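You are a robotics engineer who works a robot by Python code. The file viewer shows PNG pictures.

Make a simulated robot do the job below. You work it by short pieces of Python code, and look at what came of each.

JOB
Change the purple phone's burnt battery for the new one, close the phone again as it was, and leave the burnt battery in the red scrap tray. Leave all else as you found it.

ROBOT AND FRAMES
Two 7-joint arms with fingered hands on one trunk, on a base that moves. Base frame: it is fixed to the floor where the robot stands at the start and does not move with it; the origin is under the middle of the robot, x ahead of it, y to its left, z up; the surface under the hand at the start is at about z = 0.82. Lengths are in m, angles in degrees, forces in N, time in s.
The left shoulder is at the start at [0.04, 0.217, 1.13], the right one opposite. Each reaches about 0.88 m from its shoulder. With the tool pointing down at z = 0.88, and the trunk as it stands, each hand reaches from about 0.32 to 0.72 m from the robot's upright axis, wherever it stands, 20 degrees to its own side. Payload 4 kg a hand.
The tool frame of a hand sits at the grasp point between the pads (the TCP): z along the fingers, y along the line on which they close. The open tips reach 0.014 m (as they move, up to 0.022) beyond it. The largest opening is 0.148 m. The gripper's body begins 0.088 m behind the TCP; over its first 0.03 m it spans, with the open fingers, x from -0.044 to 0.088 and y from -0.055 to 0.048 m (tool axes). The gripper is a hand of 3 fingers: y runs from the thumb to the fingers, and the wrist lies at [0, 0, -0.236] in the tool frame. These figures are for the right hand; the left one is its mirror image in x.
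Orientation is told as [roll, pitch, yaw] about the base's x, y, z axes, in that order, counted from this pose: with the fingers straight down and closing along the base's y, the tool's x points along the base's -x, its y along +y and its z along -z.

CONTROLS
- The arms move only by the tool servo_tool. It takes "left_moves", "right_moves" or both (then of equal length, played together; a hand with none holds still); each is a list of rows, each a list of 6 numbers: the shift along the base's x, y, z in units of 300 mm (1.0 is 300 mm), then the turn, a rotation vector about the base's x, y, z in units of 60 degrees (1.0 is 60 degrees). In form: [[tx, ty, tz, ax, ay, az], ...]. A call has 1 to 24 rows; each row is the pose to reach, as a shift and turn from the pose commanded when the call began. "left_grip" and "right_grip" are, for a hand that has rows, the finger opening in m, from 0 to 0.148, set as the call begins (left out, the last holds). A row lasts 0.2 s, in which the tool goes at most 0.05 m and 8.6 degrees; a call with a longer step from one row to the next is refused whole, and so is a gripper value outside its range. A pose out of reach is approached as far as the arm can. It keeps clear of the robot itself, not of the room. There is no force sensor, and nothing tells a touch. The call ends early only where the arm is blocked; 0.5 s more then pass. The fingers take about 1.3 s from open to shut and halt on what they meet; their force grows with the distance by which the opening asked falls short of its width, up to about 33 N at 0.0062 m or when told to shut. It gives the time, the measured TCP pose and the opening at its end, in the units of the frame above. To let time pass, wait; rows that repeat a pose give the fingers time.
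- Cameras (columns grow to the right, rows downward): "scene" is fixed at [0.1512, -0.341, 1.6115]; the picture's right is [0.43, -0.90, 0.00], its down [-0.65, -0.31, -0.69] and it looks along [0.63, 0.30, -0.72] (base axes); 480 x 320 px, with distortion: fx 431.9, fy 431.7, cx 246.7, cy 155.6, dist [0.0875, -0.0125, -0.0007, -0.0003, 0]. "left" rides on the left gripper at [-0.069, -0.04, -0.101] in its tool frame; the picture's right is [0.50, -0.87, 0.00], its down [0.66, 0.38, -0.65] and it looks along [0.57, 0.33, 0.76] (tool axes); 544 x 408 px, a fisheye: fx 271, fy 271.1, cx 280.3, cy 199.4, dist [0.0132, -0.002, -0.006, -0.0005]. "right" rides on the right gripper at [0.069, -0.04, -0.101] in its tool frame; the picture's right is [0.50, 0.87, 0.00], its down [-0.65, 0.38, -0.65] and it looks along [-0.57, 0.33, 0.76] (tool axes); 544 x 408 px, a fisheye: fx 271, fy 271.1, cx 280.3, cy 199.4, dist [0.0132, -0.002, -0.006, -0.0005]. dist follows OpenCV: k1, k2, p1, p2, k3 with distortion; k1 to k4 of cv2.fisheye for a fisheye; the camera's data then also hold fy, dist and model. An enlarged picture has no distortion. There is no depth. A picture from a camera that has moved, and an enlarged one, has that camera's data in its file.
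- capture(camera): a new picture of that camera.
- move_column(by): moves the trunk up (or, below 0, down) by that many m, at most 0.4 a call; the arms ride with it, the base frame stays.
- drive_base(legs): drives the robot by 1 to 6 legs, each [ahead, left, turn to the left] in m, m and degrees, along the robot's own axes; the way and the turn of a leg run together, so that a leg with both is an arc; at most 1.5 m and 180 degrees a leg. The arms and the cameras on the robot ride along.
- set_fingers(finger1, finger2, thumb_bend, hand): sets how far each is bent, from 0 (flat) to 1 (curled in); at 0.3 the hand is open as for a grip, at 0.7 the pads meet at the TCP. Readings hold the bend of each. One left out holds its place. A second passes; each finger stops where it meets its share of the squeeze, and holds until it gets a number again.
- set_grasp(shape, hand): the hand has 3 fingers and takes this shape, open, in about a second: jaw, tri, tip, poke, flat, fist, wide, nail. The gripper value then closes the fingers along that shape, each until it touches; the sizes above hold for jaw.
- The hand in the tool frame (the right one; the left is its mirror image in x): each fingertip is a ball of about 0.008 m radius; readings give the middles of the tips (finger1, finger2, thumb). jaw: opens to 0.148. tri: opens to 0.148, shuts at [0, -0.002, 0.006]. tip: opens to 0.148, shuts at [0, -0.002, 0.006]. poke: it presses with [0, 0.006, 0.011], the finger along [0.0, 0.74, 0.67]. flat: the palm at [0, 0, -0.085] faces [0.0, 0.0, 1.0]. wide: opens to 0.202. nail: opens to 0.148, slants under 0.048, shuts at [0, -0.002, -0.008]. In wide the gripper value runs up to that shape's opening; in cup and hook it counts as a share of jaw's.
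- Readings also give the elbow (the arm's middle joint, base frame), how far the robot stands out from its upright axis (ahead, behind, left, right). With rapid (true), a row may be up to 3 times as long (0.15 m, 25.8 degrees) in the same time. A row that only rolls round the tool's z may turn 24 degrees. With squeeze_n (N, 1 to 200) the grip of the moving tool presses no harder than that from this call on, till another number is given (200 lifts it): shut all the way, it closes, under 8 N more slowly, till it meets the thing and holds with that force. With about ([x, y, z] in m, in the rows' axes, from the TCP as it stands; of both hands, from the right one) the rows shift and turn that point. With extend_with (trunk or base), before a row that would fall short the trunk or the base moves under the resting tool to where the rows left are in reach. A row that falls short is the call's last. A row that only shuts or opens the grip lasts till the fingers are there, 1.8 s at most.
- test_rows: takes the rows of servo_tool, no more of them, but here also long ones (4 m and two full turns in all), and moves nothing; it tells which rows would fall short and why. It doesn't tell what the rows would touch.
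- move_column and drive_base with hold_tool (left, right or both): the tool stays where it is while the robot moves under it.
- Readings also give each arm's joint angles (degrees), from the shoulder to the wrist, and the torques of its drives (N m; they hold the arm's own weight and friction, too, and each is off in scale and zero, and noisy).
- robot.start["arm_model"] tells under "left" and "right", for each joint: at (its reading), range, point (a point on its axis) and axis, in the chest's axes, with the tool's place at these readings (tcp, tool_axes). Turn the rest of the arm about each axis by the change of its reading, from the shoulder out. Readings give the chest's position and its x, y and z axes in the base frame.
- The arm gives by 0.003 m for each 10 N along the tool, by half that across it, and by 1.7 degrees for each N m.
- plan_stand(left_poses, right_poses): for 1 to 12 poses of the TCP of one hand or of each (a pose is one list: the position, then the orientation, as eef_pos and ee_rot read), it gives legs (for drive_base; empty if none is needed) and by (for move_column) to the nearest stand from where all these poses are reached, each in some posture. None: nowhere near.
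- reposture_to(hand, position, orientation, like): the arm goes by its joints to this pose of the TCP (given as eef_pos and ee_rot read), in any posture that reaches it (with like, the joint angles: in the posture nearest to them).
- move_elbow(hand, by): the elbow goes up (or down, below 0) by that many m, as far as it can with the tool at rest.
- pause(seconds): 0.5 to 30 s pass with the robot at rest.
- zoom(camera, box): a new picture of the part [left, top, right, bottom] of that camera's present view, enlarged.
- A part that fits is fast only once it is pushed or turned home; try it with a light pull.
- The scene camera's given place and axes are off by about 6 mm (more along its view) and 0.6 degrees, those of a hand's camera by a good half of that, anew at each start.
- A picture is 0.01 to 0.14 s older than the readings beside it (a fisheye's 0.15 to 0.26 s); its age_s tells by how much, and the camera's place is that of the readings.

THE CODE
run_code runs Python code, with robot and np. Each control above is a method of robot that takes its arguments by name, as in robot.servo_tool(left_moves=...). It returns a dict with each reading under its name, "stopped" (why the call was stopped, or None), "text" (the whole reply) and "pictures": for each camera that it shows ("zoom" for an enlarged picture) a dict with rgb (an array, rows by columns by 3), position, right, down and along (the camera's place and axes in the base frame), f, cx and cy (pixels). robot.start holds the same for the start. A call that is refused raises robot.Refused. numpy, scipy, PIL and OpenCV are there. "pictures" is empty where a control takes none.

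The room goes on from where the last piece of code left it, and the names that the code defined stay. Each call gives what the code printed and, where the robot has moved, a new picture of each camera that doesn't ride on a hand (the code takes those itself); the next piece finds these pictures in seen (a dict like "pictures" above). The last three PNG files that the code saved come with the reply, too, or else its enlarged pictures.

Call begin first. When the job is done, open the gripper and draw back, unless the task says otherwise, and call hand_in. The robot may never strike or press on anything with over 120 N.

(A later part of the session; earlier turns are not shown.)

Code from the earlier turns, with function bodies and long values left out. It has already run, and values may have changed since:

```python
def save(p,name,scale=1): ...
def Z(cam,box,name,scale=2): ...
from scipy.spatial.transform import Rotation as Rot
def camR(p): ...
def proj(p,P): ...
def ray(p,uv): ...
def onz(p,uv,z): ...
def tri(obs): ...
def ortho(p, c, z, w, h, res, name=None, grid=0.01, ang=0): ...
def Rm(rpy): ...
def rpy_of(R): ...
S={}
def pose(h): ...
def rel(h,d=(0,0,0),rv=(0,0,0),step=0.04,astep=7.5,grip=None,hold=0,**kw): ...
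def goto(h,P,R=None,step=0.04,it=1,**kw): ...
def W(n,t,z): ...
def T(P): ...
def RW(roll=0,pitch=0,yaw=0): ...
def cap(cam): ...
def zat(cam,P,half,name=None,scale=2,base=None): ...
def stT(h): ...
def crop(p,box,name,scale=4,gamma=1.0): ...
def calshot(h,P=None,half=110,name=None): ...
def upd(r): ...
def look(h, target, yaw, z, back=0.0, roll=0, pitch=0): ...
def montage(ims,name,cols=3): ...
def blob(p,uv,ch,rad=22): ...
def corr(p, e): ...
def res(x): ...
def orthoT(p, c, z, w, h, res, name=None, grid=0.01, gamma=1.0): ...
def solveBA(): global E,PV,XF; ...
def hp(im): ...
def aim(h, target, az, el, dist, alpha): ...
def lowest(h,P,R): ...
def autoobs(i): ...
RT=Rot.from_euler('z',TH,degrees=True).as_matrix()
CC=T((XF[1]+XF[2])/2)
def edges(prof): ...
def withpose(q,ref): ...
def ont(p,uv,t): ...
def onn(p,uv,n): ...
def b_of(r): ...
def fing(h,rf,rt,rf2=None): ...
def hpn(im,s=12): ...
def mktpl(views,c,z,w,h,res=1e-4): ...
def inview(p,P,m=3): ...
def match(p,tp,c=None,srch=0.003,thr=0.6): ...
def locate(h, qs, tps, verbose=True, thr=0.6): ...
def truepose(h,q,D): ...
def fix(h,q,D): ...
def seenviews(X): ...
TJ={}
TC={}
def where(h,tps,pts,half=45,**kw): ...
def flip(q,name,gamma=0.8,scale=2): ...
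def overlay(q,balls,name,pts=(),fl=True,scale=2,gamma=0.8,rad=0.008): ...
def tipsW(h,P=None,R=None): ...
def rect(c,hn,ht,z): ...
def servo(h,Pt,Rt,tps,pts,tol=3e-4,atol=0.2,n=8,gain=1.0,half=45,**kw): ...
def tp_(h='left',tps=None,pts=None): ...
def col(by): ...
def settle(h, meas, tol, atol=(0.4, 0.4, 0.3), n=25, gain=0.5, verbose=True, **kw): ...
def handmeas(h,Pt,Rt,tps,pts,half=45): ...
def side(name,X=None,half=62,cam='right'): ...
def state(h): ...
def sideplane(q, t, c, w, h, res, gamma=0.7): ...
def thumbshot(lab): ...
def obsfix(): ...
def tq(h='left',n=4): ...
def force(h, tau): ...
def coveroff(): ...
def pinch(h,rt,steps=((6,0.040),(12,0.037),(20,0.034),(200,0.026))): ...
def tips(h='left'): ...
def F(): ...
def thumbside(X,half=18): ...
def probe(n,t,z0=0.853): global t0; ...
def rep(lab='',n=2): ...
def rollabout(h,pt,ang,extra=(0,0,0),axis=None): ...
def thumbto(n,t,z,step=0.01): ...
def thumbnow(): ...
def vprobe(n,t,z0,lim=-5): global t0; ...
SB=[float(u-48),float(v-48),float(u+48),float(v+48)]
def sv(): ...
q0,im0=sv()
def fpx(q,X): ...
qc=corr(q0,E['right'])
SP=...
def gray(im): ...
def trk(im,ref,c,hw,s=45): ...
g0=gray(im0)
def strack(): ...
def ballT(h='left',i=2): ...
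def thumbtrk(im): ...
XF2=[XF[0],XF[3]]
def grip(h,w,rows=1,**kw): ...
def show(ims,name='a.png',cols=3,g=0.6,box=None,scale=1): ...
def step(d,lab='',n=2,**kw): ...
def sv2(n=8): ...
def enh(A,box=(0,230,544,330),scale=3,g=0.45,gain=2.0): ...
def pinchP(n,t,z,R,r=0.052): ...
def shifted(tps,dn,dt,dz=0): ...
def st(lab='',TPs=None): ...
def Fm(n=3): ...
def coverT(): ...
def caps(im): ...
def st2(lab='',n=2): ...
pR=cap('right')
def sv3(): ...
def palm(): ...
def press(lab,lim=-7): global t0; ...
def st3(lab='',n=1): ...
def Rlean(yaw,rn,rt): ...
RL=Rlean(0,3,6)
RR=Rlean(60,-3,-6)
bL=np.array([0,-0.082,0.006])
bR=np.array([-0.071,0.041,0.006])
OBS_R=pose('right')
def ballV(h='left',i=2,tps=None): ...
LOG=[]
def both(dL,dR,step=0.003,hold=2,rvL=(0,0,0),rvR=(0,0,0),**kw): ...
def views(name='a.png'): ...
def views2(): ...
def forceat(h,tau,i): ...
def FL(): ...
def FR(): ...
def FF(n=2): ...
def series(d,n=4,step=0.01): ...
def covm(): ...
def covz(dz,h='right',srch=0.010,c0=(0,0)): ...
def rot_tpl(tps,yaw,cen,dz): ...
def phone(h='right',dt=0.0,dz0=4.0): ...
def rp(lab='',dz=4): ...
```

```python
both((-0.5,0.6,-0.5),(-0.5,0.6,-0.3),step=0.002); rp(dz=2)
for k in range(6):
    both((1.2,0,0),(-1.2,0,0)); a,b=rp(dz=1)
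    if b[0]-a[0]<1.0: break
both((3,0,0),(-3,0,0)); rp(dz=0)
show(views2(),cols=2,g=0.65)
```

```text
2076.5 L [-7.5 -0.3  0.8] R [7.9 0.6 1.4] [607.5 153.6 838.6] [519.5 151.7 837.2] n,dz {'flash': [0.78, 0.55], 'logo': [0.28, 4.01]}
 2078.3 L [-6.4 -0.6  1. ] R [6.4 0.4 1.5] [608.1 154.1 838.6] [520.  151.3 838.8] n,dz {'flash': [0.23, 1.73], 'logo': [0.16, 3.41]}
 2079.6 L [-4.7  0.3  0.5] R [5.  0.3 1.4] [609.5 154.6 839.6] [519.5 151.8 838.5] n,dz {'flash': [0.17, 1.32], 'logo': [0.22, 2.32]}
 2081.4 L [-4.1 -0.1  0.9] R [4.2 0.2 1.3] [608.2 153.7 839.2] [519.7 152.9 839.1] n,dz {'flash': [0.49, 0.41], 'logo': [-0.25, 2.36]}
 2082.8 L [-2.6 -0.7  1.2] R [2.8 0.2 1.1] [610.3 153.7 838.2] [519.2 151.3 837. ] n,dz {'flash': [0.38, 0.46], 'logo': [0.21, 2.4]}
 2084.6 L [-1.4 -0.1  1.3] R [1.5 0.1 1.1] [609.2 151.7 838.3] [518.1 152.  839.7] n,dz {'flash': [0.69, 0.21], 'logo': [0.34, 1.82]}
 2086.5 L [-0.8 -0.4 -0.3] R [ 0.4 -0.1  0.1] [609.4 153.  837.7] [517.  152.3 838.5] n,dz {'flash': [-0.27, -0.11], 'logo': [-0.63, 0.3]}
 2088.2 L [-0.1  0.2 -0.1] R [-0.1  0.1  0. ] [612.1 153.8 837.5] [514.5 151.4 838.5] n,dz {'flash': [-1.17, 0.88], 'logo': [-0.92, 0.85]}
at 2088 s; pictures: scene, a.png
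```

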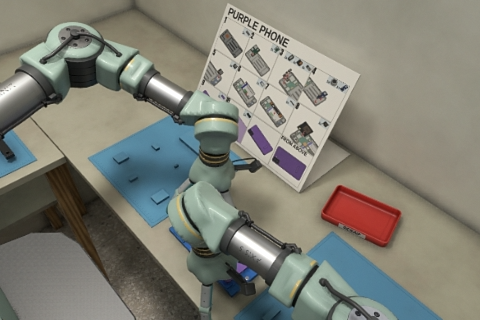

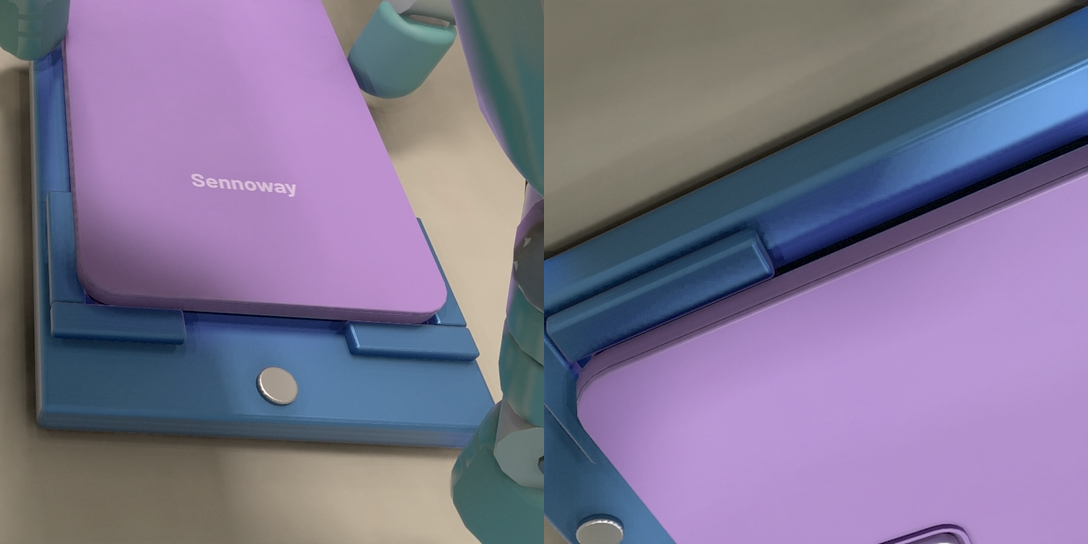

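```python
rel('right',W(-0.004,0,0.05),step=0.015)
rel('right',W(0,-0.07,0.01))
goto('right',OBS_R[0],OBS_R[1],hold=2); upd(robot.pause(seconds=0.5))
def setup_side():
    global pR,SB,q0,im0,qc,g0
    pR=cap('right'); u,v=proj(pR,W(CC[0]+0.006,0.100,0.838)); SB=[float(u-48),float(v-48),float(u+48),float(v+48)]
    q,im=sv(); g=gray(im)
    d=np.mean([trk(g,g0,fpx(qc,SP[k][0]),SP[k][1])[0] for k in('jigN','jigF','screw')],0)
    print('jig shift px',d.round(2)); return im
im=setup_side(); print(strack()[1])
t0=t0L=tq('left',3).mean(0)
def step(d,lab='',n=1,**kw):
    if d is not None: rel('left',W(*np.array(d)/1000),**({'step':0.003,'hold':2}|kw))
    f=[]
    for i in range(n): upd(robot.pause(seconds=0.5)); f.append(FL())
    im,o=strack(); f=np.mean(f,0)
    print(lab,np.round(d,1) if d is not None else '','ball',ballT().round(1),'F',f.round(1),'near',o['nearC'],'far',o['farC'],'logo',o['logo'],'lens',o['lens'])
    LOG.append(im); return f
LOG=[]
f=step((0,0,1.0))
for k in range(14):
    f=step((-1.3,0,-0.5 if f[2]>0.25*f[0] and f[0]<-2 else 0))
    if f[0]<-12: break
show(LOG[-1:],cols=1,box=(0,60,544,360),scale=2)
```

```text
jig shift px [-7.85 -0.65]
{'nearC': [-0.62, 0.36], 'farC': [-1.04, 0.51], 'lens': [-0.2, 0.73, 0.85], 'logo': [-0.87, 0.46]}
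 [0. 0. 1.] ball [613.  153.1 839.2] F [ 0.2 -0.5 -1.6] near [-0.8, 0.39] far [-1.12, 0.47] logo [-0.87, 0.44] lens [-0.24, 0.65, 0.86]
 [-1.3  0.   0. ] ball [610.8 154.8 839.4] F [-0.1 -0.1 -0.6] near [-0.81, 0.39] far [-1.11, 0.47] logo [-0.87, 0.44] lens [-0.24, 0.65, 0.85]
 [-1.3  0.   0. ] ball [610.1 155.1 839.9] F [ 0.2 -0.1 -0.2] near [-0.82, 0.39] far [-1.11, 0.47] logo [-0.87, 0.45] lens [-0.24, 0.66, 0.85]
 [-1.3  0.   0. ] ball [609.  154.3 838.5] F [-0.2  0.1 -0.3] near [-0.81, 0.39] far [-1.11, 0.47] logo [-0.87, 0.45] lens [-0.24, 0.65, 0.85]
 [-1.3  0.   0. ] ball [607.4 153.9 839.1] F [-1.8 -0.8 -0.6] near [-0.79, 0.43] far [-1.13, 0.48] logo [-0.87, 0.43] lens [-0.21, 0.64, 0.85]
 [-1.3  0.   0. ] ball [607.4 154.6 841. ] F [-3.3 -0.2 -1.4] near [-0.69, 0.34] far [-1.03, 0.49] logo [-0.86, 0.42] lens [-0.18, 0.58, 0.84]
 [-1.3  0.   0. ] ball [607.2 153.7 841.6] F [-5.1  0.2 -1.6] near [-0.79, 0.39] far [-1.11, 0.5] logo [-0.85, 0.44] lens [-0.14, 0.64, 0.84]
 [-1.3  0.   0. ] ball [606.7 153.7 840.3] F [-6.  -0.1 -1.5] near [-0.68, 0.37] far [-1.05, 0.51] logo [-0.86, 0.42] lens [-0.14, 0.59, 0.83]
 [-1.3  0.  -0.5] ball [606.6 153.6 840.1] F [-7.7 -0.4 -2.6] near [-0.75, 0.4] far [-1.17, 0.47] logo [-0.88, 0.41] lens [-0.1, 0.6, 0.84]
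 [-1.3  0.   0. ] ball [606.6 154.1 840.7] F [-8.8  0.1 -3.4] near [-0.82, 0.37] far [-1.18, 0.47] logo [-0.89, 0.37] lens [-0.11, 0.47, 0.83]
 [-1.3  0.   0. ] ball [607.  153.8 841.5] F [-10.4   0.3  -2.2] near [-0.66, 0.36] far [-1.11, 0.48] logo [-0.86, 0.38] lens [-0.1, 0.52, 0.83]
 [-1.3  0.  -0.5] ball [605.6 153.3 840.8] F [-11.7   0.6  -3.5] near [-0.62, 0.36] far [-1.12, 0.46] logo [-0.87, 0.39] lens [-0.03, 0.53, 0.83]
 [-1.3  0.   0. ] ball [606.  152.6 840.7] F [-14.3   0.   -3.3] near [-0.82, 0.35] far [-1.18, 0.41] logo [-0.88, 0.36] lens [0.01, 0.48, 0.83]
at 2113 s; pictures: scene, a.png
```

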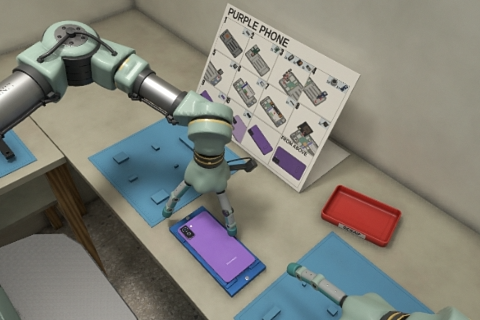

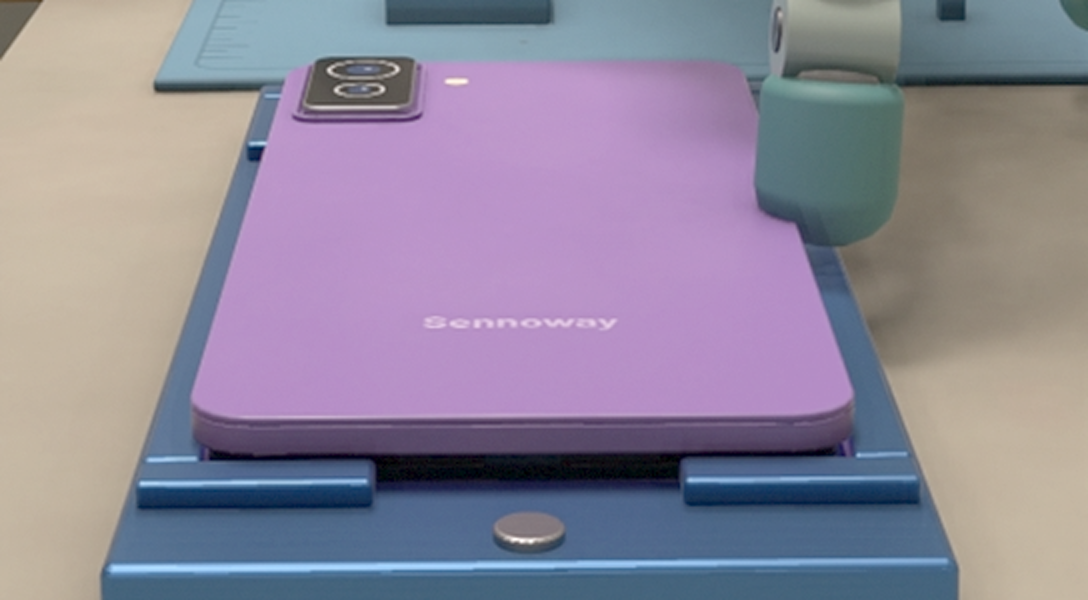

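```python
rel('left',W(0.016,0,0),step=0.003,hold=1); rel('left',(0,0,0.016),step=0.006)
Rv=Rlean(0,4,0)
goto('left',W(0.5635,0.092,0.8505)-Rv@bL,Rv,step=0.02,hold=2)
goto('left',W(0.5635,0.092,0.8490)-Rv@bL,Rv,step=0.003,hold=2)
t0=t0L=tq('left',3).mean(0)
q1,im1=sv(); g1=gray(im1); b0=ballT(); Xb=W(*(b0/1000)); cb=np.array(fpx(corr(q1,E['right']),Xb)); sb=np.linalg.norm(Xb-q1['position'])/q1['f']*1000
print(b0,cb)
def capz(im):
    d,m=trk(gray(im),g1,cb+np.array([0,-30]),(48,40)); return (d*sb*np.array([1,-1])).round(2)
for k in range(16):
    rel('left',(0,0,-0.0008),step=0.003,hold=2); f=FF(2)[0]; im,o=strack()
    print(k,capz(im),f.round(1),ballT().round(1),o['nearC'],o['farC'])
    if f[2]<-22: break
show([im1,im],cols=2,box=(100,60,444,360))
```

```text
[564.6201  92.323  850.0941] [271.3881 192.0632]
0 [ 0.33 -1.29] [-0.1  0.3 -0. ] [563.1  91.6 848.1] [-0.82, 0.38] [-1.1, 0.46]
1 [-0.04 -1.38] [-0.2  0.1  0.2] [563.4  93.5 846.4] [-0.82, 0.38] [-1.09, 0.48]
2 [-0.46 -2.23] [-0.   0.2  0.1] [562.7  93.6 845.6] [-0.63, 0.38] [-1.09, 0.45]
3 [-0.13 -2.42] [-0.  -0.1 -0.3] [562.9  93.2 845.8] [-0.66, 0.38] [-1.07, 0.47]
4 [-0.16 -3.3 ] [-0.4  0.2 -0.9] [562.3  93.2 844.6] [-0.74, 0.33] [-1.16, 0.37]
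5 [-0.39 -3.34] [-0.6 -0.5 -2.9] [563.6  93.1 844.1] [-0.83, 0.32] [-1.14, 0.33]
6 [-0.52 -3.57] [-0.4  0.3 -2.6] [562.3  93.2 845.4] [-0.72, 0.32] [-1.18, 0.37]
7 [-0.45 -3.7 ] [-0.4 -1.4 -6.1] [562.4  92.5 845.7] [-0.65, 0.2] [-1.08, 0.27]
8 [-0.27 -3.78] [ 0.3 -2.2 -7.8] [563.   93.6 845.1] [-0.8, 0.22] [-1.11, 0.26]
9 [-0.25 -3.91] [ 0.5 -1.5 -7.5] [563.7  93.7 845.3] [-0.8, 0.23] [-1.08, 0.27]
10 [-0.05 -3.73] [  1.   -1.8 -10. ] [564.   93.3 844.5] [-0.62, 0.19] [-1.11, 0.22]
11 [-0.12 -4.07] [ 0.5 -2.3 -9.7] [562.5  93.  843.9] [-0.68, 0.16] [-1.1, 0.2]
12 [-0.11 -3.93] [  0.6  -2.  -10.7] [562.5  92.7 844. ] [-0.65, 0.15] [-1.1, 0.19]
13 [-0.03 -4.08] [  0.7  -3.1 -13.2] [563.2  93.5 844.8] [-0.75, 0.17] [-1.05, 0.19]
14 [-0.03 -4.09] [  0.8  -3.2 -13.4] [563.2  93.5 844.7] [-0.72, 0.17] [-1.06, 0.19]
15 [ 0.07 -4.29] [  1.2  -4.4 -15.8] [563.   91.9 845.2] [-0.63, 0.09] [-1.06, 0.15]
at 2148 s; pictures: scene, a.png
```

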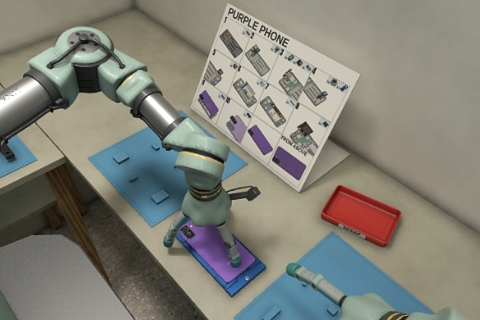

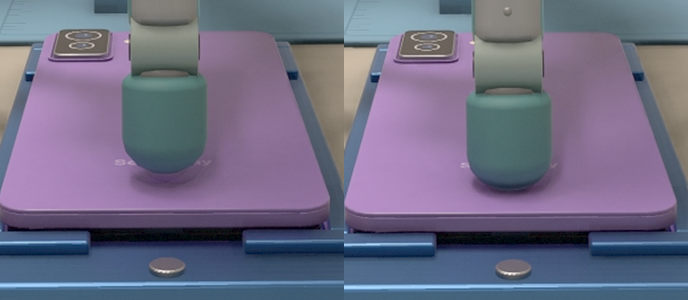

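```python
rel('left',(0,0,0.006),step=0.002); rel('left',(0,0,0.03),step=0.015,grip=0.110)
Rq=RW(2,0,90); bT=np.array([0,-0.063,0.006])
goto('left',W(0.613,0.1535,0.870)-Rq@bT,Rq,hold=2)
goto('left',W(0.613,0.1535,0.841)-Rq@bT,Rq,step=0.008,hold=2); upd(robot.pause(seconds=0.5))
ok,ex=settle('left',handmeas('left',W(0.6125,0.1535,0.8377)-Rq@bT,Rq,TC,XF2),np.array([0.0012,0.002,0.0004]),atol=(0.6,0.6,1),gain=0.4,n=12)
t0=t0L=tq('left',3).mean(0)
LOG=[]
f=step(None)
for k in range(22):
    f=step((-1.3,0,-0.5 if f[2]>0.3*f[0] and f[0]<-2 else 0))
    if f[0]<-21 or LOG and strack()[1]['logo'][0]<-1.3: break
show(LOG[-1:],cols=1,box=(0,60,544,360),scale=2)
```

```text
0 err [-1.19  0.39 -1.56] [ 0.16 -0.33 -0.03] 
8 err [-0.39 -1.31 -0.06] [-0.23  0.15 -0.02] OK
  ball [611.7 154.1 836.4] F [ 0.2 -0.  -0.8] near [-0.27, -0.06] far [-1.08, 0.3] logo [-0.81, 0.37] lens [-0.19, 0.64, 0.88]
 [-1.3  0.   0. ] ball [608.6 153.3 836.6] F [-1.1 -0.2 -0.7] near [-0.22, -0.07] far [-1.09, 0.31] logo [-0.8, 0.37] lens [-0.35, 0.6]
 [-1.3  0.   0. ] ball [608.5 153.8 836.3] F [-2.   0.1  1.3] near [-0.48, -0.07] far [-1.21, 0.28] logo [-0.89, 0.32] lens [-0.38, 0.57]
 [-1.3  0.   0. ] ball [609.3 154.2 837. ] F [-2.3  1.2  0.5] near [-0.49, -0.02] far [-1.15, 0.29] logo [-0.87, 0.34] lens [-0.38, 0.57]
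 [-1.3  0.  -0.5] ball [608.7 154.  835.8] F [-3.7  0.8  0.8] near [-0.44, -0.05] far [-1.19, 0.3] logo [-0.88, 0.33] lens [-0.28, 0.54]
 [-1.3  0.  -0.5] ball [608.  154.9 836.6] F [-4.8 -0.5 -1.8] near [-0.42, -0.04] far [-1.23, 0.31] logo [-0.9, 0.33] lens [-0.31, 0.55]
 [-1.3  0.   0. ] ball [607.  155.3 835.7] F [-7.9  0.  -0.1] near [-0.41, -0.03] far [-1.14, 0.32] logo [-0.88, 0.34] lens [-0.24, 0.53]
 [-1.3  0.  -0.5] ball [608.2 153.9 836.9] F [-8.6 -0.2 -1.1] near [-0.39, -0.04] far [-1.19, 0.3] logo [-0.87, 0.33] lens [-0.23, 0.5]
 [-1.3  0.  -0.5] ball [607.5 154.1 837. ] F [-11.1   0.6  -1.2] near [-0.56, 0.01] far [-1.18, 0.31] logo [-0.87, 0.32] lens [-0.18, 0.46]
 [-1.3  0.  -0.5] ball [607.6 154.  837.1] F [-13.7   0.2  -0.9] near [-0.56, -0.01] far [-1.19, 0.33] logo [-0.87, 0.33] lens [-0.12, 0.46]
 [-1.3  0.  -0.5] ball [607.4 155.4 836.7] F [-15.1   0.9  -1.8] near [-0.47, -0.05] far [-1.19, 0.32] logo [-0.87, 0.28] lens [-0.1, 0.36]
 [-1.3  0.  -0.5] ball [606.8 155.6 836.6] F [-16.5   0.7  -3.2] near [-1.02, -0.06] far [-1.72, 0.35] logo [-1.42, 0.28] lens [-0.51, 0.3]
at 2182 s; pictures: scene, a.png
```

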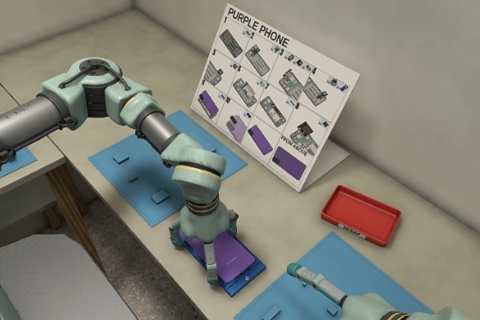

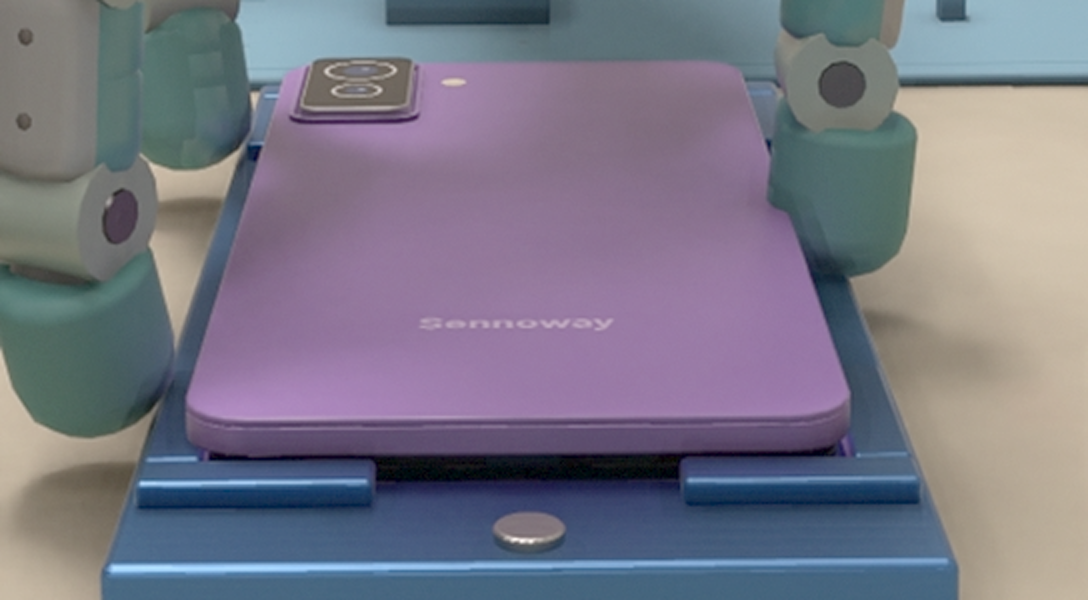

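```python
step((6,0,0)); step((6,0,0.5)); step((6,0,0.5))
rel('left',(0,0,0.035),step=0.012,grip=0.118)
print(strack()[1])
Rq=RW(-7.5,0,0)
Pq=pinchP(0.5630,0.151,0.8399,Rq)
goto('left',Pq+np.array([0,0,0.03]),Rq,hold=2)
goto('left',Pq+np.array([0,0,0.005]),Rq,step=0.008,hold=2,grip=0.104); upd(robot.pause(seconds=0.5))
P,R,o=coveroff(); print((T(P)*1000).round(2),rpy_of(RT.T@R).round(2),o,(T(Pq)*1000).round(2))
P,R,D,p,qs=where('left',TJ,XF)
im=sv()[1]; show([im],cols=1,box=(0,0,544,360),scale=2)
```

```text
[6 0 0] ball [607.3 154.8 835.3] F [-9.8  0.1 -3.2] near [-0.92, -0.07] far [-1.73, 0.3] logo [-1.46, 0.3] lens [-0.7, 0.45]
 [6.  0.  0.5] ball [608.4 155.1 836.1] F [-0.1 -0.5 -6.1] near [-0.92, -0.08] far [-1.75, 0.22] logo [-1.49, 0.29] lens [-0.92, 0.54]
 [6.  0.  0.5] ball [615.  154.7 833.4] F [ 7.3  0.4 -4.1] near [-0.7, -0.1] far [-1.65, 0.2] logo [-1.37, 0.31] lens [-0.36, 0.65, 0.77]
{'nearC': [0.3, 0.15], 'farC': [0.06, 0.38], 'lens': [0.27, 0.55], 'logo': [0.24, 0.38]}
[563.43 125.14 856.18] [-7.05 -0.01 -0.26] {'flash': array([-0.09, -0.07]), 'logo': array([0.52, 0.4 ])} [563.   126.01 849.24]
locate left [('SR', 0.83)] rms mm 0.005
true [563.48 125.14 856.16] [-7.05 -0.01 -0.26] read [563.3 125.9 856.1]
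at 2195 s; pictures: scene, a.png
```

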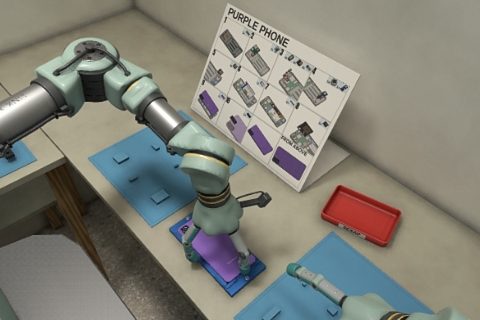

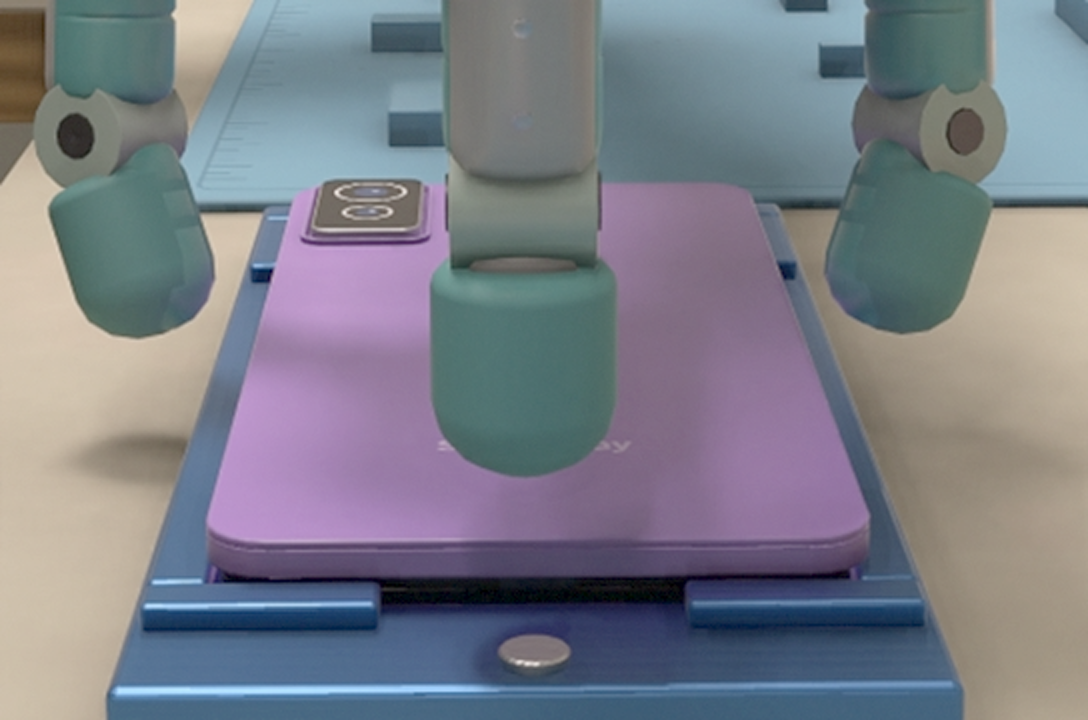

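```python
TP=dict(TJ,**shifted(TC,0.35,0.2))
Pq=pinchP(0.5638,0.151,0.8398,Rq)
ok,ex=settle('left',handmeas('left',Pq,Rq,TP,XF),np.array([0.0005,0.0015,0.0004]),atol=(0.5,0.3,0.6),gain=0.35,n=25)
t0=t0L=tq('left',3).mean(0)
qS,imS=sv(); gS=gray(imS)
def st2(lab='',n=1):
    f=Fm(n); im,o=strack(); LOG.append(im); tt=np.array(S['left_fingertips'])*1000
    print(lab,'tcp',(T(pose('left')[0])*1000).round(1),'hs %.1f'%((tt[1,0]-tt[0,0])/2),'w',S['left_grip_width'],'F',f.round(1),{k[:3]:v for k,v in o.items() if k!='logo'})
    return f
LOG=[]
st2('open')
grip('left',0.097,squeeze_n=5); st2('97')
grip('left',0.093); st2('93')
grip('left',0.089); st2('89')
for k in range(3):
    rel('left',(0,0,0.0015),step=0.003,hold=1); st2('up%d'%k)
show(LOG[-4:],cols=2,box=(0,60,544,360))
```

```text
0 err [ 0.08  0.85 -7.25] [-0.47  0.03  0.43] 
13 err [ 0.27  1.23 -0.13] [ 0.11 -0.07  0.14] OK
open tcp [564.9 125.1 849.2] hs 51.5 w 0.1029 F [0.1 0.4 0.1] {'nea': [0.25, 0.27], 'far': [-0.05, 0.38], 'len': [0.38, 0.58]}
97 tcp [564.9 125.  849.2] hs 48.5 w 0.0963 F [0.2 0.4 0. ] {'nea': [0.26, 0.26], 'far': [-0.04, 0.35], 'len': [0.33, 0.56]}
93 tcp [564.9 125.  849.5] hs 48.0 w 0.0937 F [ 0.1  0.2 -0.7] {'nea': [0.41, 0.05], 'far': [0.16, 0.13], 'len': [0.55, 0.39]}
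89 tcp [564.8 124.8 849.6] hs 46.1 w 0.0895 F [ 0.2  0.8 -0.5] {'nea': [0.32, -0.08], 'far': [0.28, -0.11], 'len': [1.06, 0.25]}
up0 tcp [565.3 126.1 851.5] hs 46.0 w 0.0887 F [ 1.3 -0.4 -1. ] {'nea': [0.39, 0.02], 'far': [0.28, -0.02], 'len': [1.23, 0.36]}
up1 tcp [565.3 125.2 852.7] hs 45.3 w 0.0886 F [0.5 0.5 0. ] {'nea': [0.37, 0.0], 'far': [0.25, -0.02], 'len': [1.25, 0.35]}
up2 tcp [564.6 125.8 854. ] hs 45.3 w 0.0886 F [ 0.3  0.2 -0.3] {'nea': [0.38, 0.0], 'far': [0.26, -0.01], 'len': [1.24, 0.36]}
at 2221 s; pictures: scene, a.png
```

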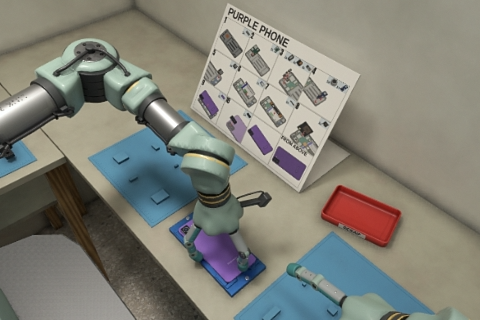

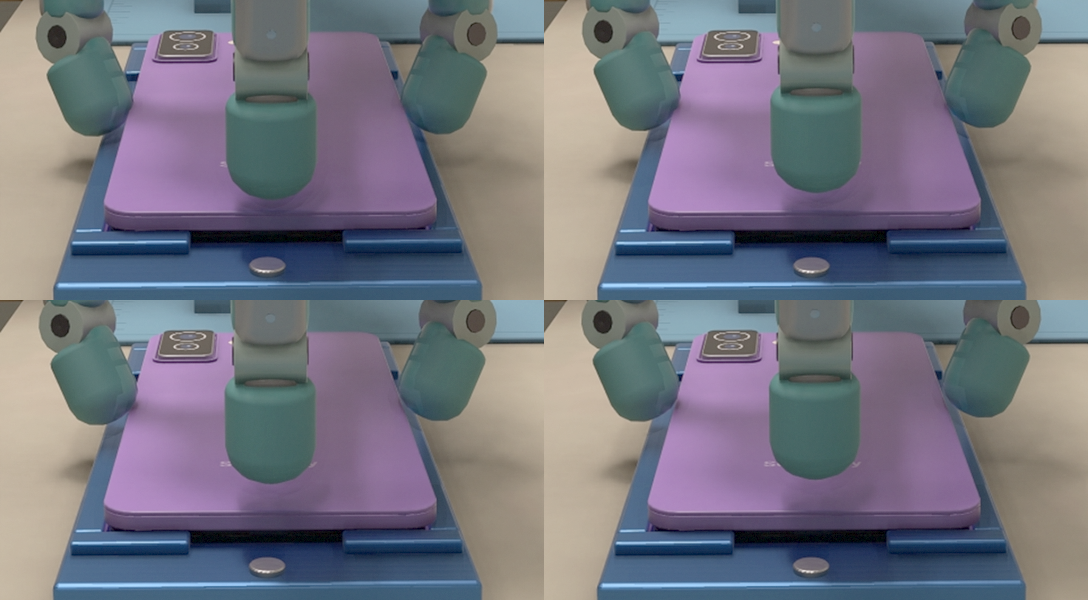

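```python
rel('left',(0,0,0.03),step=0.01,grip=0.148,squeeze_n=200)
goto('left',W(0.6135,0.156,0.873)-RL@bL,RL,hold=1)
goto('left',W(0.6135,0.156,0.843)-RL@bL,RL,step=0.01,hold=2)
goto('left',W(0.6135,0.156,0.8375)-RL@bL,RL,step=0.003,hold=2)
print(strack()[1])
PR=W(0.5135,0.156,0.8372)-RR@bR
goto('right',PR+np.array([0,0,0.05])+W(0,-0.06,0),RR,hold=1,grip=0.148)
goto('right',PR+np.array([0,0,0.03]),RR,step=0.02,hold=1)
goto('right',PR+np.array([0,0,0.004]),RR,step=0.008,hold=2)
goto('right',PR,RR,step=0.003,hold=2)
t0L=tq('left',3).mean(0); t0R=tq('right',3).mean(0)
rp(dz=0)
for k in range(16):
    a,b=FF(1); bl=ballT('left'); br=ballT('right',1); print(k,'L',a.round(1),'R',b.round(1),bl.round(1),br.round(1))
    if a[0]<-4.0 and b[0]>4.0: break
    e=(a[0]+b[0])*0.25
    both((-0.8-e,np.clip(156-bl[1],-1,1)*0.3,-0.5 if a[2]>-1.5 and bl[2]>836.5 else 0),(0.8-e,np.clip(156-br[1],-1,1)*0.3,-0.5 if b[2]>-1.5 and br[2]>836 else 0))
rp(dz=0); show(views2(),cols=2,g=0.65)
```

```text
{'nearC': [0.4, 0.01], 'farC': [0.23, 0.07], 'lens': [1.22, 0.34, 0.85], 'logo': [0.56, 0.03]}
 2235.7 L [ 0.2 -0.1 -0.1] R [-0.1 -0.1  0.2] [612.1 160.6 839.4] [513.  154.3 836.6] n,dz {'flash': [1.39, -0.86], 'logo': [1.3, -0.75]}
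0 L [ 0.2 -0.3 -0.6] R [-0.1  0.3 -0.1] [612.  160.5 839.4] [513.  154.3 836.6]
1 L [-0.2  0.  -0.3] R [ 0.1 -0.1 -0.1] [611.4 158.5 838. ] [514.6 156.7 836.7]
2 L [-0.2  0.3 -0.7] R [ 0.3  0.2 -0.4] [610.4 156.4 839. ] [515.4 155.9 836.5]
3 L [-0.4  0.1  0.5] R [-0.2 -0.  -0.1] [611.7 158.6 835.3] [515.7 155.8 835.3]
4 L [-0.7 -0.5 -0.9] R [ 0.5  0.6 -0.7] [609.6 156.  836.2] [516.9 155.8 836.2]
5 L [-0.9  0.2 -0.5] R [ 0.7  0.2 -0.2] [609.4 156.5 835.6] [515.1 155.1 837.8]
6 L [-1.9 -0.6  0.1] R [ 1.7  1.1 -3.1] [608.1 154.7 839.1] [515.7 157.2 836.6]
7 L [-1.9 -0.6 -0.9] R [ 2.5  1.1 -3. ] [608.7 155.4 837.1] [516.6 157.  836.2]
8 L [-3.2 -0.8 -2.2] R [ 3.1  0.6 -2.6] [607.8 155.6 837.2] [517.4 155.8 836.7]
9 L [-4.4  0.  -2.1] R [ 3.6  1.4 -3.4] [607.7 155.5 837.7] [517.3 156.3 837.1]
10 L [-5.7  0.6 -0.9] R [ 3.8 -0.6 -1.1] [607.  156.5 836.7] [517.1 156.6 835.8]
11 L [-5.9  0.3 -1.6] R [ 4.8  0.2 -2.9] [607.2 156.3 837.2] [518.6 155.9 836. ]
 2253.4 L [-5.7  0.  -2. ] R [ 5.3  0.7 -3.3] [607.  156.5 836.8] [518.9 155.8 837. ] n,dz {'flash': [-1.06, -0.44], 'logo': [-0.78, -0.68]}
at 2253 s; pictures: scene, a.png
```

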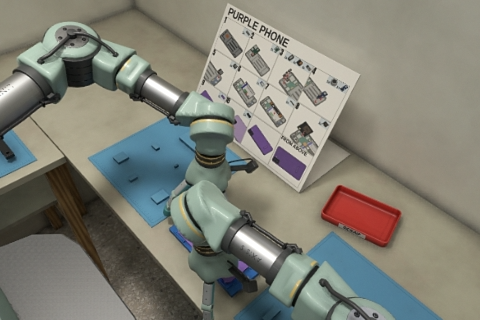

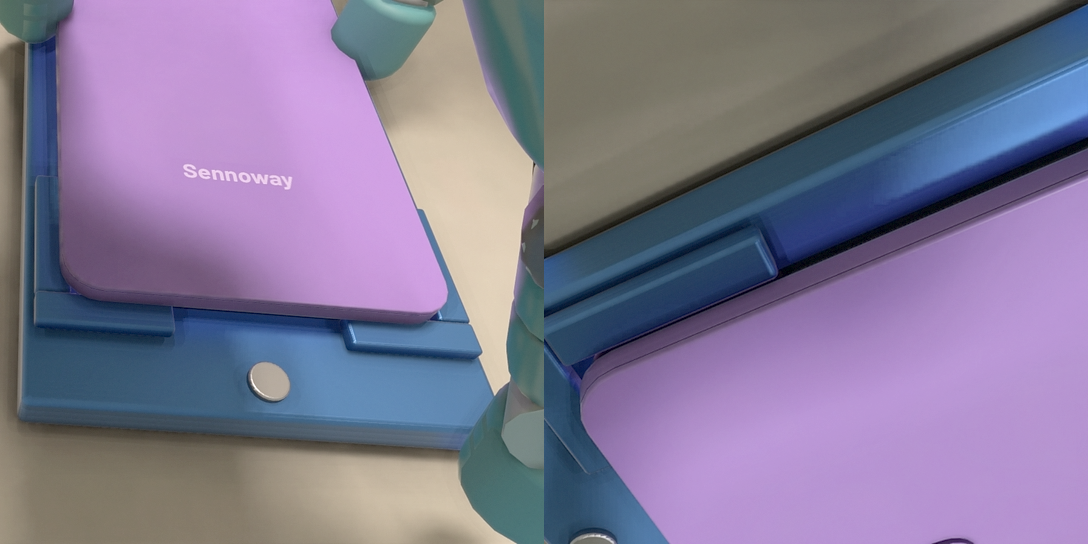

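```python
both((0.5,0,1.2),(0.5,0,1.5)); rp(dz=0)
for k in range(4):
    both((0,0,1.5),(0,0,1.5)); a,b=rp(dz=2+k)
show(views2(),cols=2,g=0.65)
```

```text
2254.5 L [-5.4  0.3 -1.3] R [ 5.9 -0.6 -0.2] [607.4 156.9 837.2] [518.3 155.9 836.4] n,dz {'flash': [-0.9, -0.06], 'logo': [0.04, -0.34]}
 2255.9 L [-5.5  0.4 -0.4] R [ 5.9 -0.9  0.4] [609.3 157.8 839.8] [518.9 155.5 837.5] n,dz {'flash': [-0.8, 0.57], 'logo': [0.57, 0.94]}
 2257.5 L [-5.7  0.2  0.1] R [ 5.9 -0.   0.5] [608.5 158.4 839.9] [519.3 155.7 839.2] n,dz {'flash': [-0.68, 2.91], 'logo': [0.75, 2.12]}
 2259.0 L [-6.1 -0.  -0.6] R [ 6.  -0.1  0.8] [607.8 156.9 844.1] [518.7 155.5 839.8] n,dz {'flash': [0.43, 2.46], 'logo': [0.51, 4.64]}
 2260.4 L [-5.7  0.2  0.2] R [ 5.7 -0.5  0.9] [608.2 158.3 842.7] [517.7 155.2 842.1] n,dz {'flash': [-0.25, -0.21], 'logo': [0.76, 9.18]}
at 2260 s; pictures: scene, a.png
```

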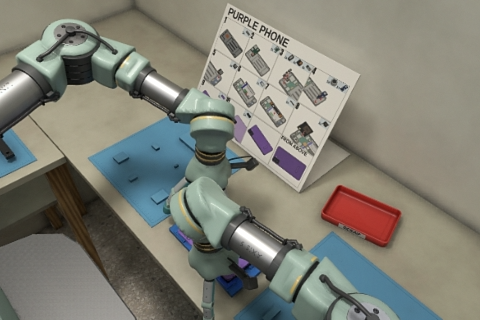

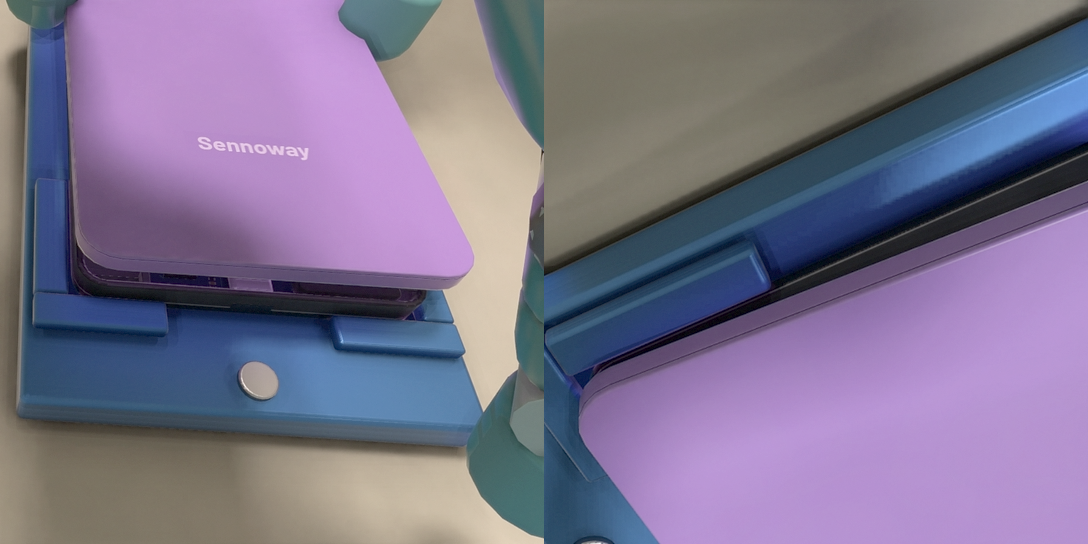

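```python
both((0,0,-2),(0,0,-2)); both((0,0,-1.6),(0,0,-1.6)); rp(dz=2)
def rows2(LL,RRr,**kw):
    A=[[float(x) for x in list(W(*np.array(d)/1000)/0.3)]+[0,0,0] for d in LL]; B=[[float(x) for x in list(W(*np.array(d)/1000)/0.3)]+[0,0,0] for d in RRr]
    return upd(robot.servo_tool(left_moves=A,right_moves=B,**kw))
rows2([(0,0,6),(0,0,8.5),(0,3.0,8.5),(0,3.0,6),(0,3.0,4.5)],[(0,0,6),(0,0,8.5),(0,-3.0,8.5),(0,-3.0,6),(0,-3.0,4.5)])
print(FL().round(1),FR().round(1),ballT('left').round(1),ballT('right',1).round(1),phone(dz0=6))
show(views2(),cols=2,g=0.65); flip(cap('right'),'b.png')
```

```text
2263.1 L [-5.5 -0.3 -0.2] R [ 5.7 -0.   0.5] [607.8 158.1 838.7] [519.9 155.3 838.7] n,dz {'flash': [-0.43, 0.21], 'logo': [0.57, 2.52]}
[-6.4  0.2 -1.4] [ 5.5 -1.9  0.4] [608.  158.9 844.8] [518.9 154.3 844. ] {'flash': [-0.64, 1.22]}
at 2265 s; pictures: scene, a.png, b.png
```

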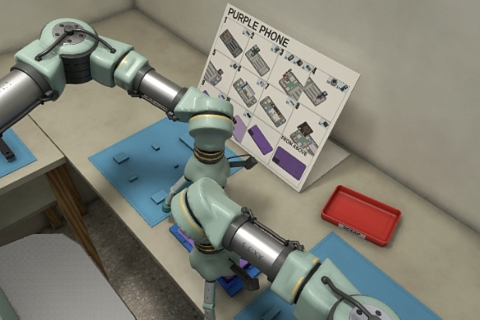

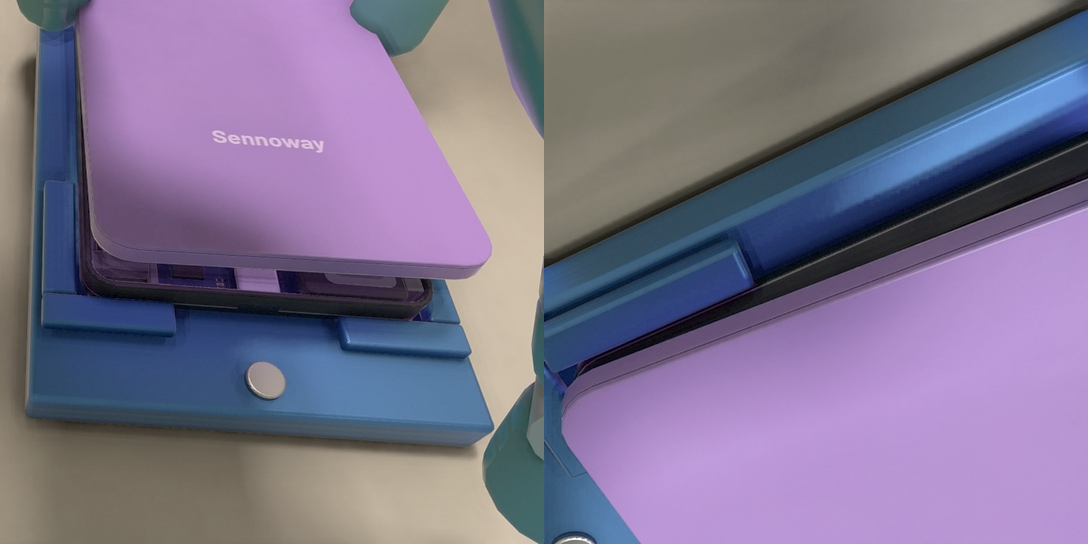

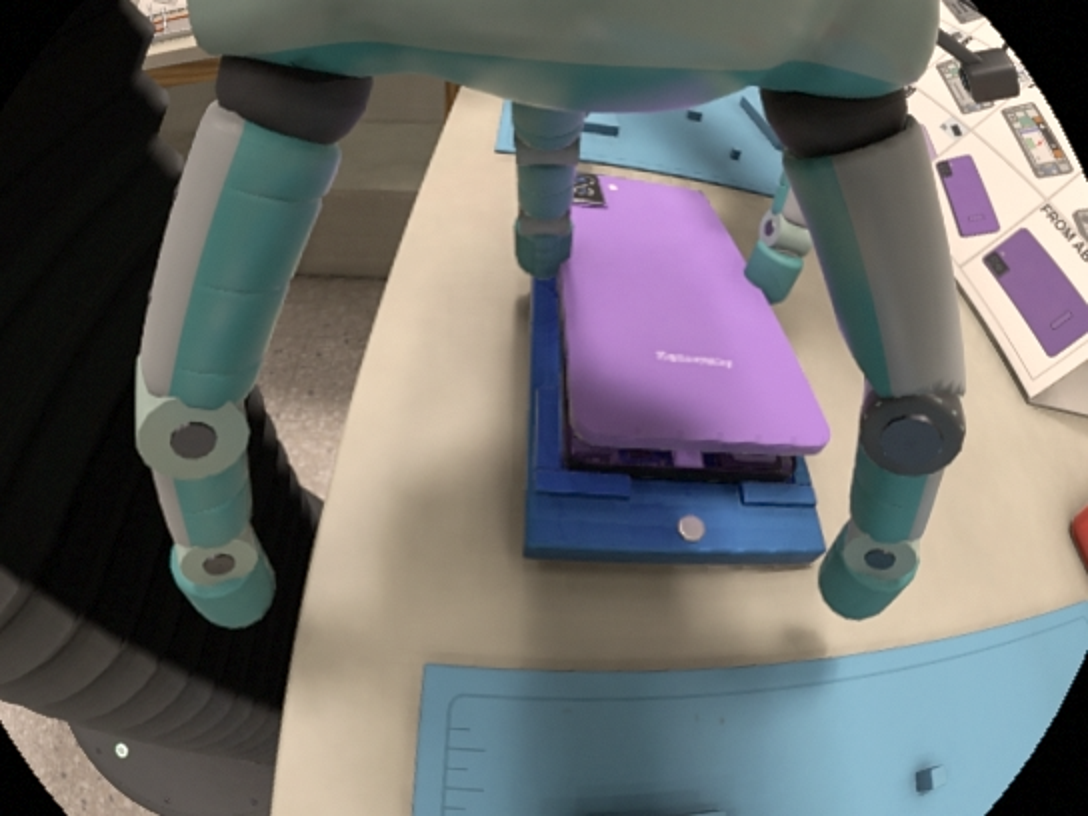

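```python
both((0.5,0,-2),(0.5,0,-2)); rp(dz=5)
for k in range(4):
    both((0,0,-1.0),(0,0,-1.0)); a,b=rp(dz=3)
    if a[2]+b[2]<-1.8: break
for k in range(3): both((1.8,0,0),(-1.8,0,0))
both((3,0,0),(-3,0,0)); rp(dz=2)
show(views2(),cols=2,g=0.65)
p=cap('right'); orthoT(corr(p,E['right']),(0.5635,0.1535),0.8415,0.22,0.13,0.0002,'b.png')
```

```text
2266.2 L [-6.9  1.5  0.2] R [ 5.1 -2.1  0.3] [608.9 159.2 840.1] [521.4 153.1 841.2] n,dz {'flash': [-0.49, 0.38], 'logo': [2.9, 7.36]}
 2267.6 L [-6.8  0.7 -1.6] R [ 4.9 -2.6  0.7] [608.6 157.5 841. ] [519.2 152.9 841. ] n,dz {'flash': [-0.5, 0.63], 'logo': [2.41, 6.09]}
 2268.8 L [-6.1  0.9 -0.6] R [ 4.9 -2.1  0. ] [608.3 159.1 840. ] [519.4 153.6 839.3] n,dz {'flash': [-0.64, 0.99], 'logo': [1.62, 3.58]}
 2269.9 L [-5.5  0.8 -1.5] R [ 5.9 -1.7 -1. ] [608.1 158.4 840.1] [519.7 151.8 837.9] n,dz {'flash': [-0.93, 1.15], 'logo': [0.81, 2.54]}
 2274.3 L [ 0.  -0.2  0.2] R [-0.1  0.2 -0.1] [613.  160.4 838.5] [514.4 151.2 837.3] n,dz {'flash': [0.23, -1.11], 'logo': [1.22, -1.11]}
at 2274 s; pictures: scene, a.png, b.png
```

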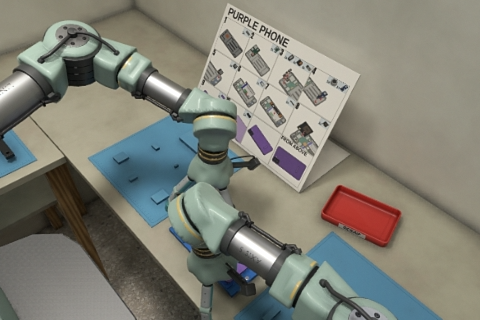

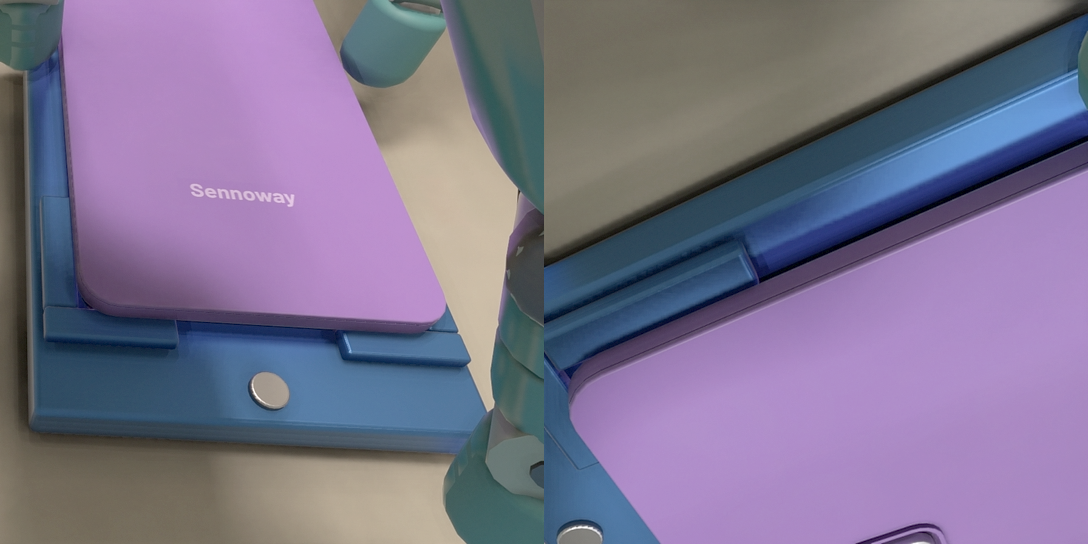

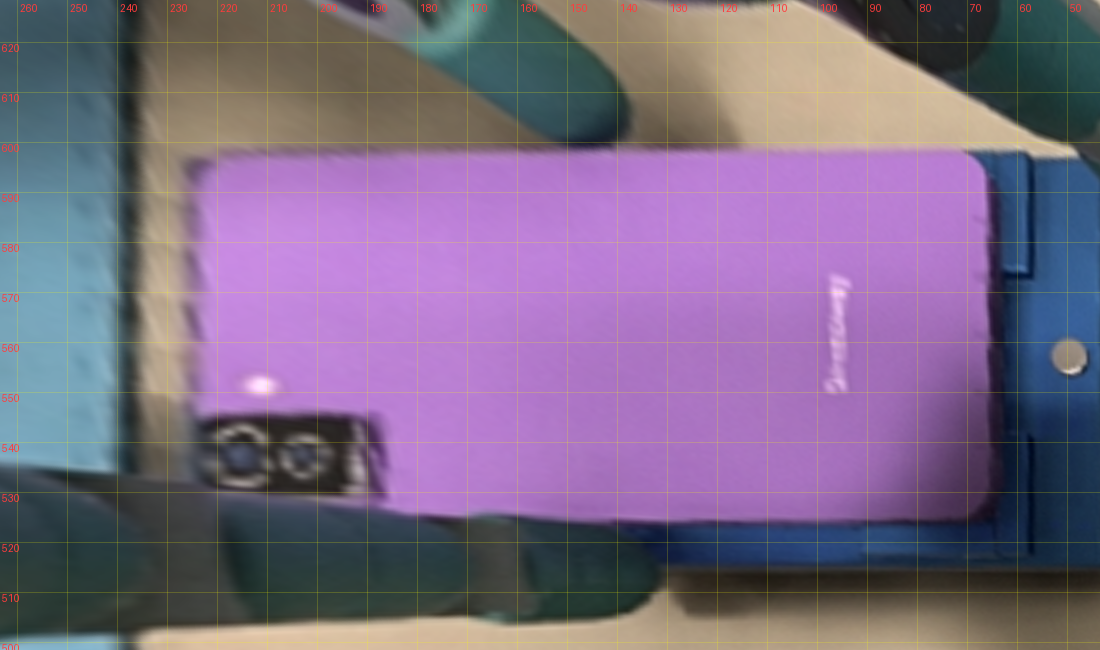

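```python
both((4,0,30),(-4,0,30),step=0.01)
rR=0.062; bR=np.array([-0.866*rR,0.5*rR,0.006]); bR1=np.array([0.866*rR,0.5*rR,0.006]); bRT=np.array([0,-rR,0.006])
def RRof(lean_back=0):
    a=np.radians(-76); rad=np.array([np.cos(a),np.sin(a),0]); ax=np.cross(rad,[0,0,1.])
    M=Rot.from_rotvec([lean_back,0,0],degrees=True).as_matrix()@Rot.from_rotvec([0,-4,0],degrees=True).as_matrix()@Rot.from_rotvec(ax*13,degrees=True).as_matrix()
    return RT@M@Rm([0,0,74])
for lb in (0,12.5):
    R=RRof(lb); P=W(0.518,0.157,0.8373)-R@bR
    print(lb,(T(P)*1000).round(1),[(T(P+R@b)*1000).round(1).tolist() for b in(bR,bR1,bRT,np.array([0,0,-0.236]))])
RR=RRof(0); RRc=RRof(12.5)
goto('right',W(0.510,0.157,0.870)-RRc@bR,RRc,grip=2*(rR-0.008),hold=4)
tips('right')
dP=np.array([-9.5,281.5,0])
pl=pose('left')[0]; pr=pose('right')[0]
tgtL=W(*(np.array([617,157,870])+dP)/1000)-RL@bL; tgtR=W(*(np.array([510,157,870])+dP)/1000)-RRc@bR
r=robot.test_rows(left_moves=[list((tgtL-pl)/0.3)+[0,0,0],list((tgtL-pl-[0,0,0.037])/0.3)+[0,0,0]],right_moves=[list((tgtR-pr)/0.3)+[0,0,0],list((tgtR-pr-[0,0,0.037])/0.3)+[0,0,0]])
print(r['text'][:900]); stT('left'); stT('right')
```

```text
0 [530.9  99.7 858. ] [[518.0, 157.0, 837.3], [486.4, 56.1, 856.1], [590.4, 82.1, 863.3], [502.0, 151.2, 1086.5]]
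12.5 [530.9  96.6 845.1] [[518.0, 157.0, 837.3], [486.4, 54.4, 833.8], [590.4, 78.2, 846.5], [502.0, 97.4, 1079.4]]
jaw [[42.4, 24.1, 6.4], [-41.9, 23.9, 6.3], [-0.2, -53.7, 6.5]] r [48.8 48.2 53.7] [0.48, 0.48, 0.43] 0.0911
right hand would fall short: row 1, 2 (row 1: joint 2 at its end (1 is at the shoulder); short by 0.017 m and 0.0 degrees; no clear posture reaches the last pose from here; it does with the base 0.071 m ahead and 0.071 to the left; it does with the tool turned by [15.0, 2.0, 2.0] degrees about the base axes; with extend_with the robot looks for a place from which the rows are in reach)
left fingertips at the last pose, as now bent (base frame): [[0.838, 0.27, 0.833], [0.706, 0.322, 0.848], [0.727, 0.182, 0.834]]
right fingertips at the last pose, as now bent (base frame): [[0.566, 0.139, 0.831], [0.627, 0.216, 0.834], [0.664, 0.122, 0.843]]
left ntz [0.6186 0.2424 0.8781] rpyT [3.   5.9  0.12] w 0.1479 q [99.5, 24.0, -109.9, 92.7, -106.1, 94.5, -53.6] t 2277.2
right ntz [0.5225 0.0972 0.8779] rpyT [-6.8  -1.8  72.92] w 0.0911 q [83.1, 18.1, -87.6, 120.0, -142.0, 117.0, 79.1] t 2277.2
at 2277 s; pictures: scene
```

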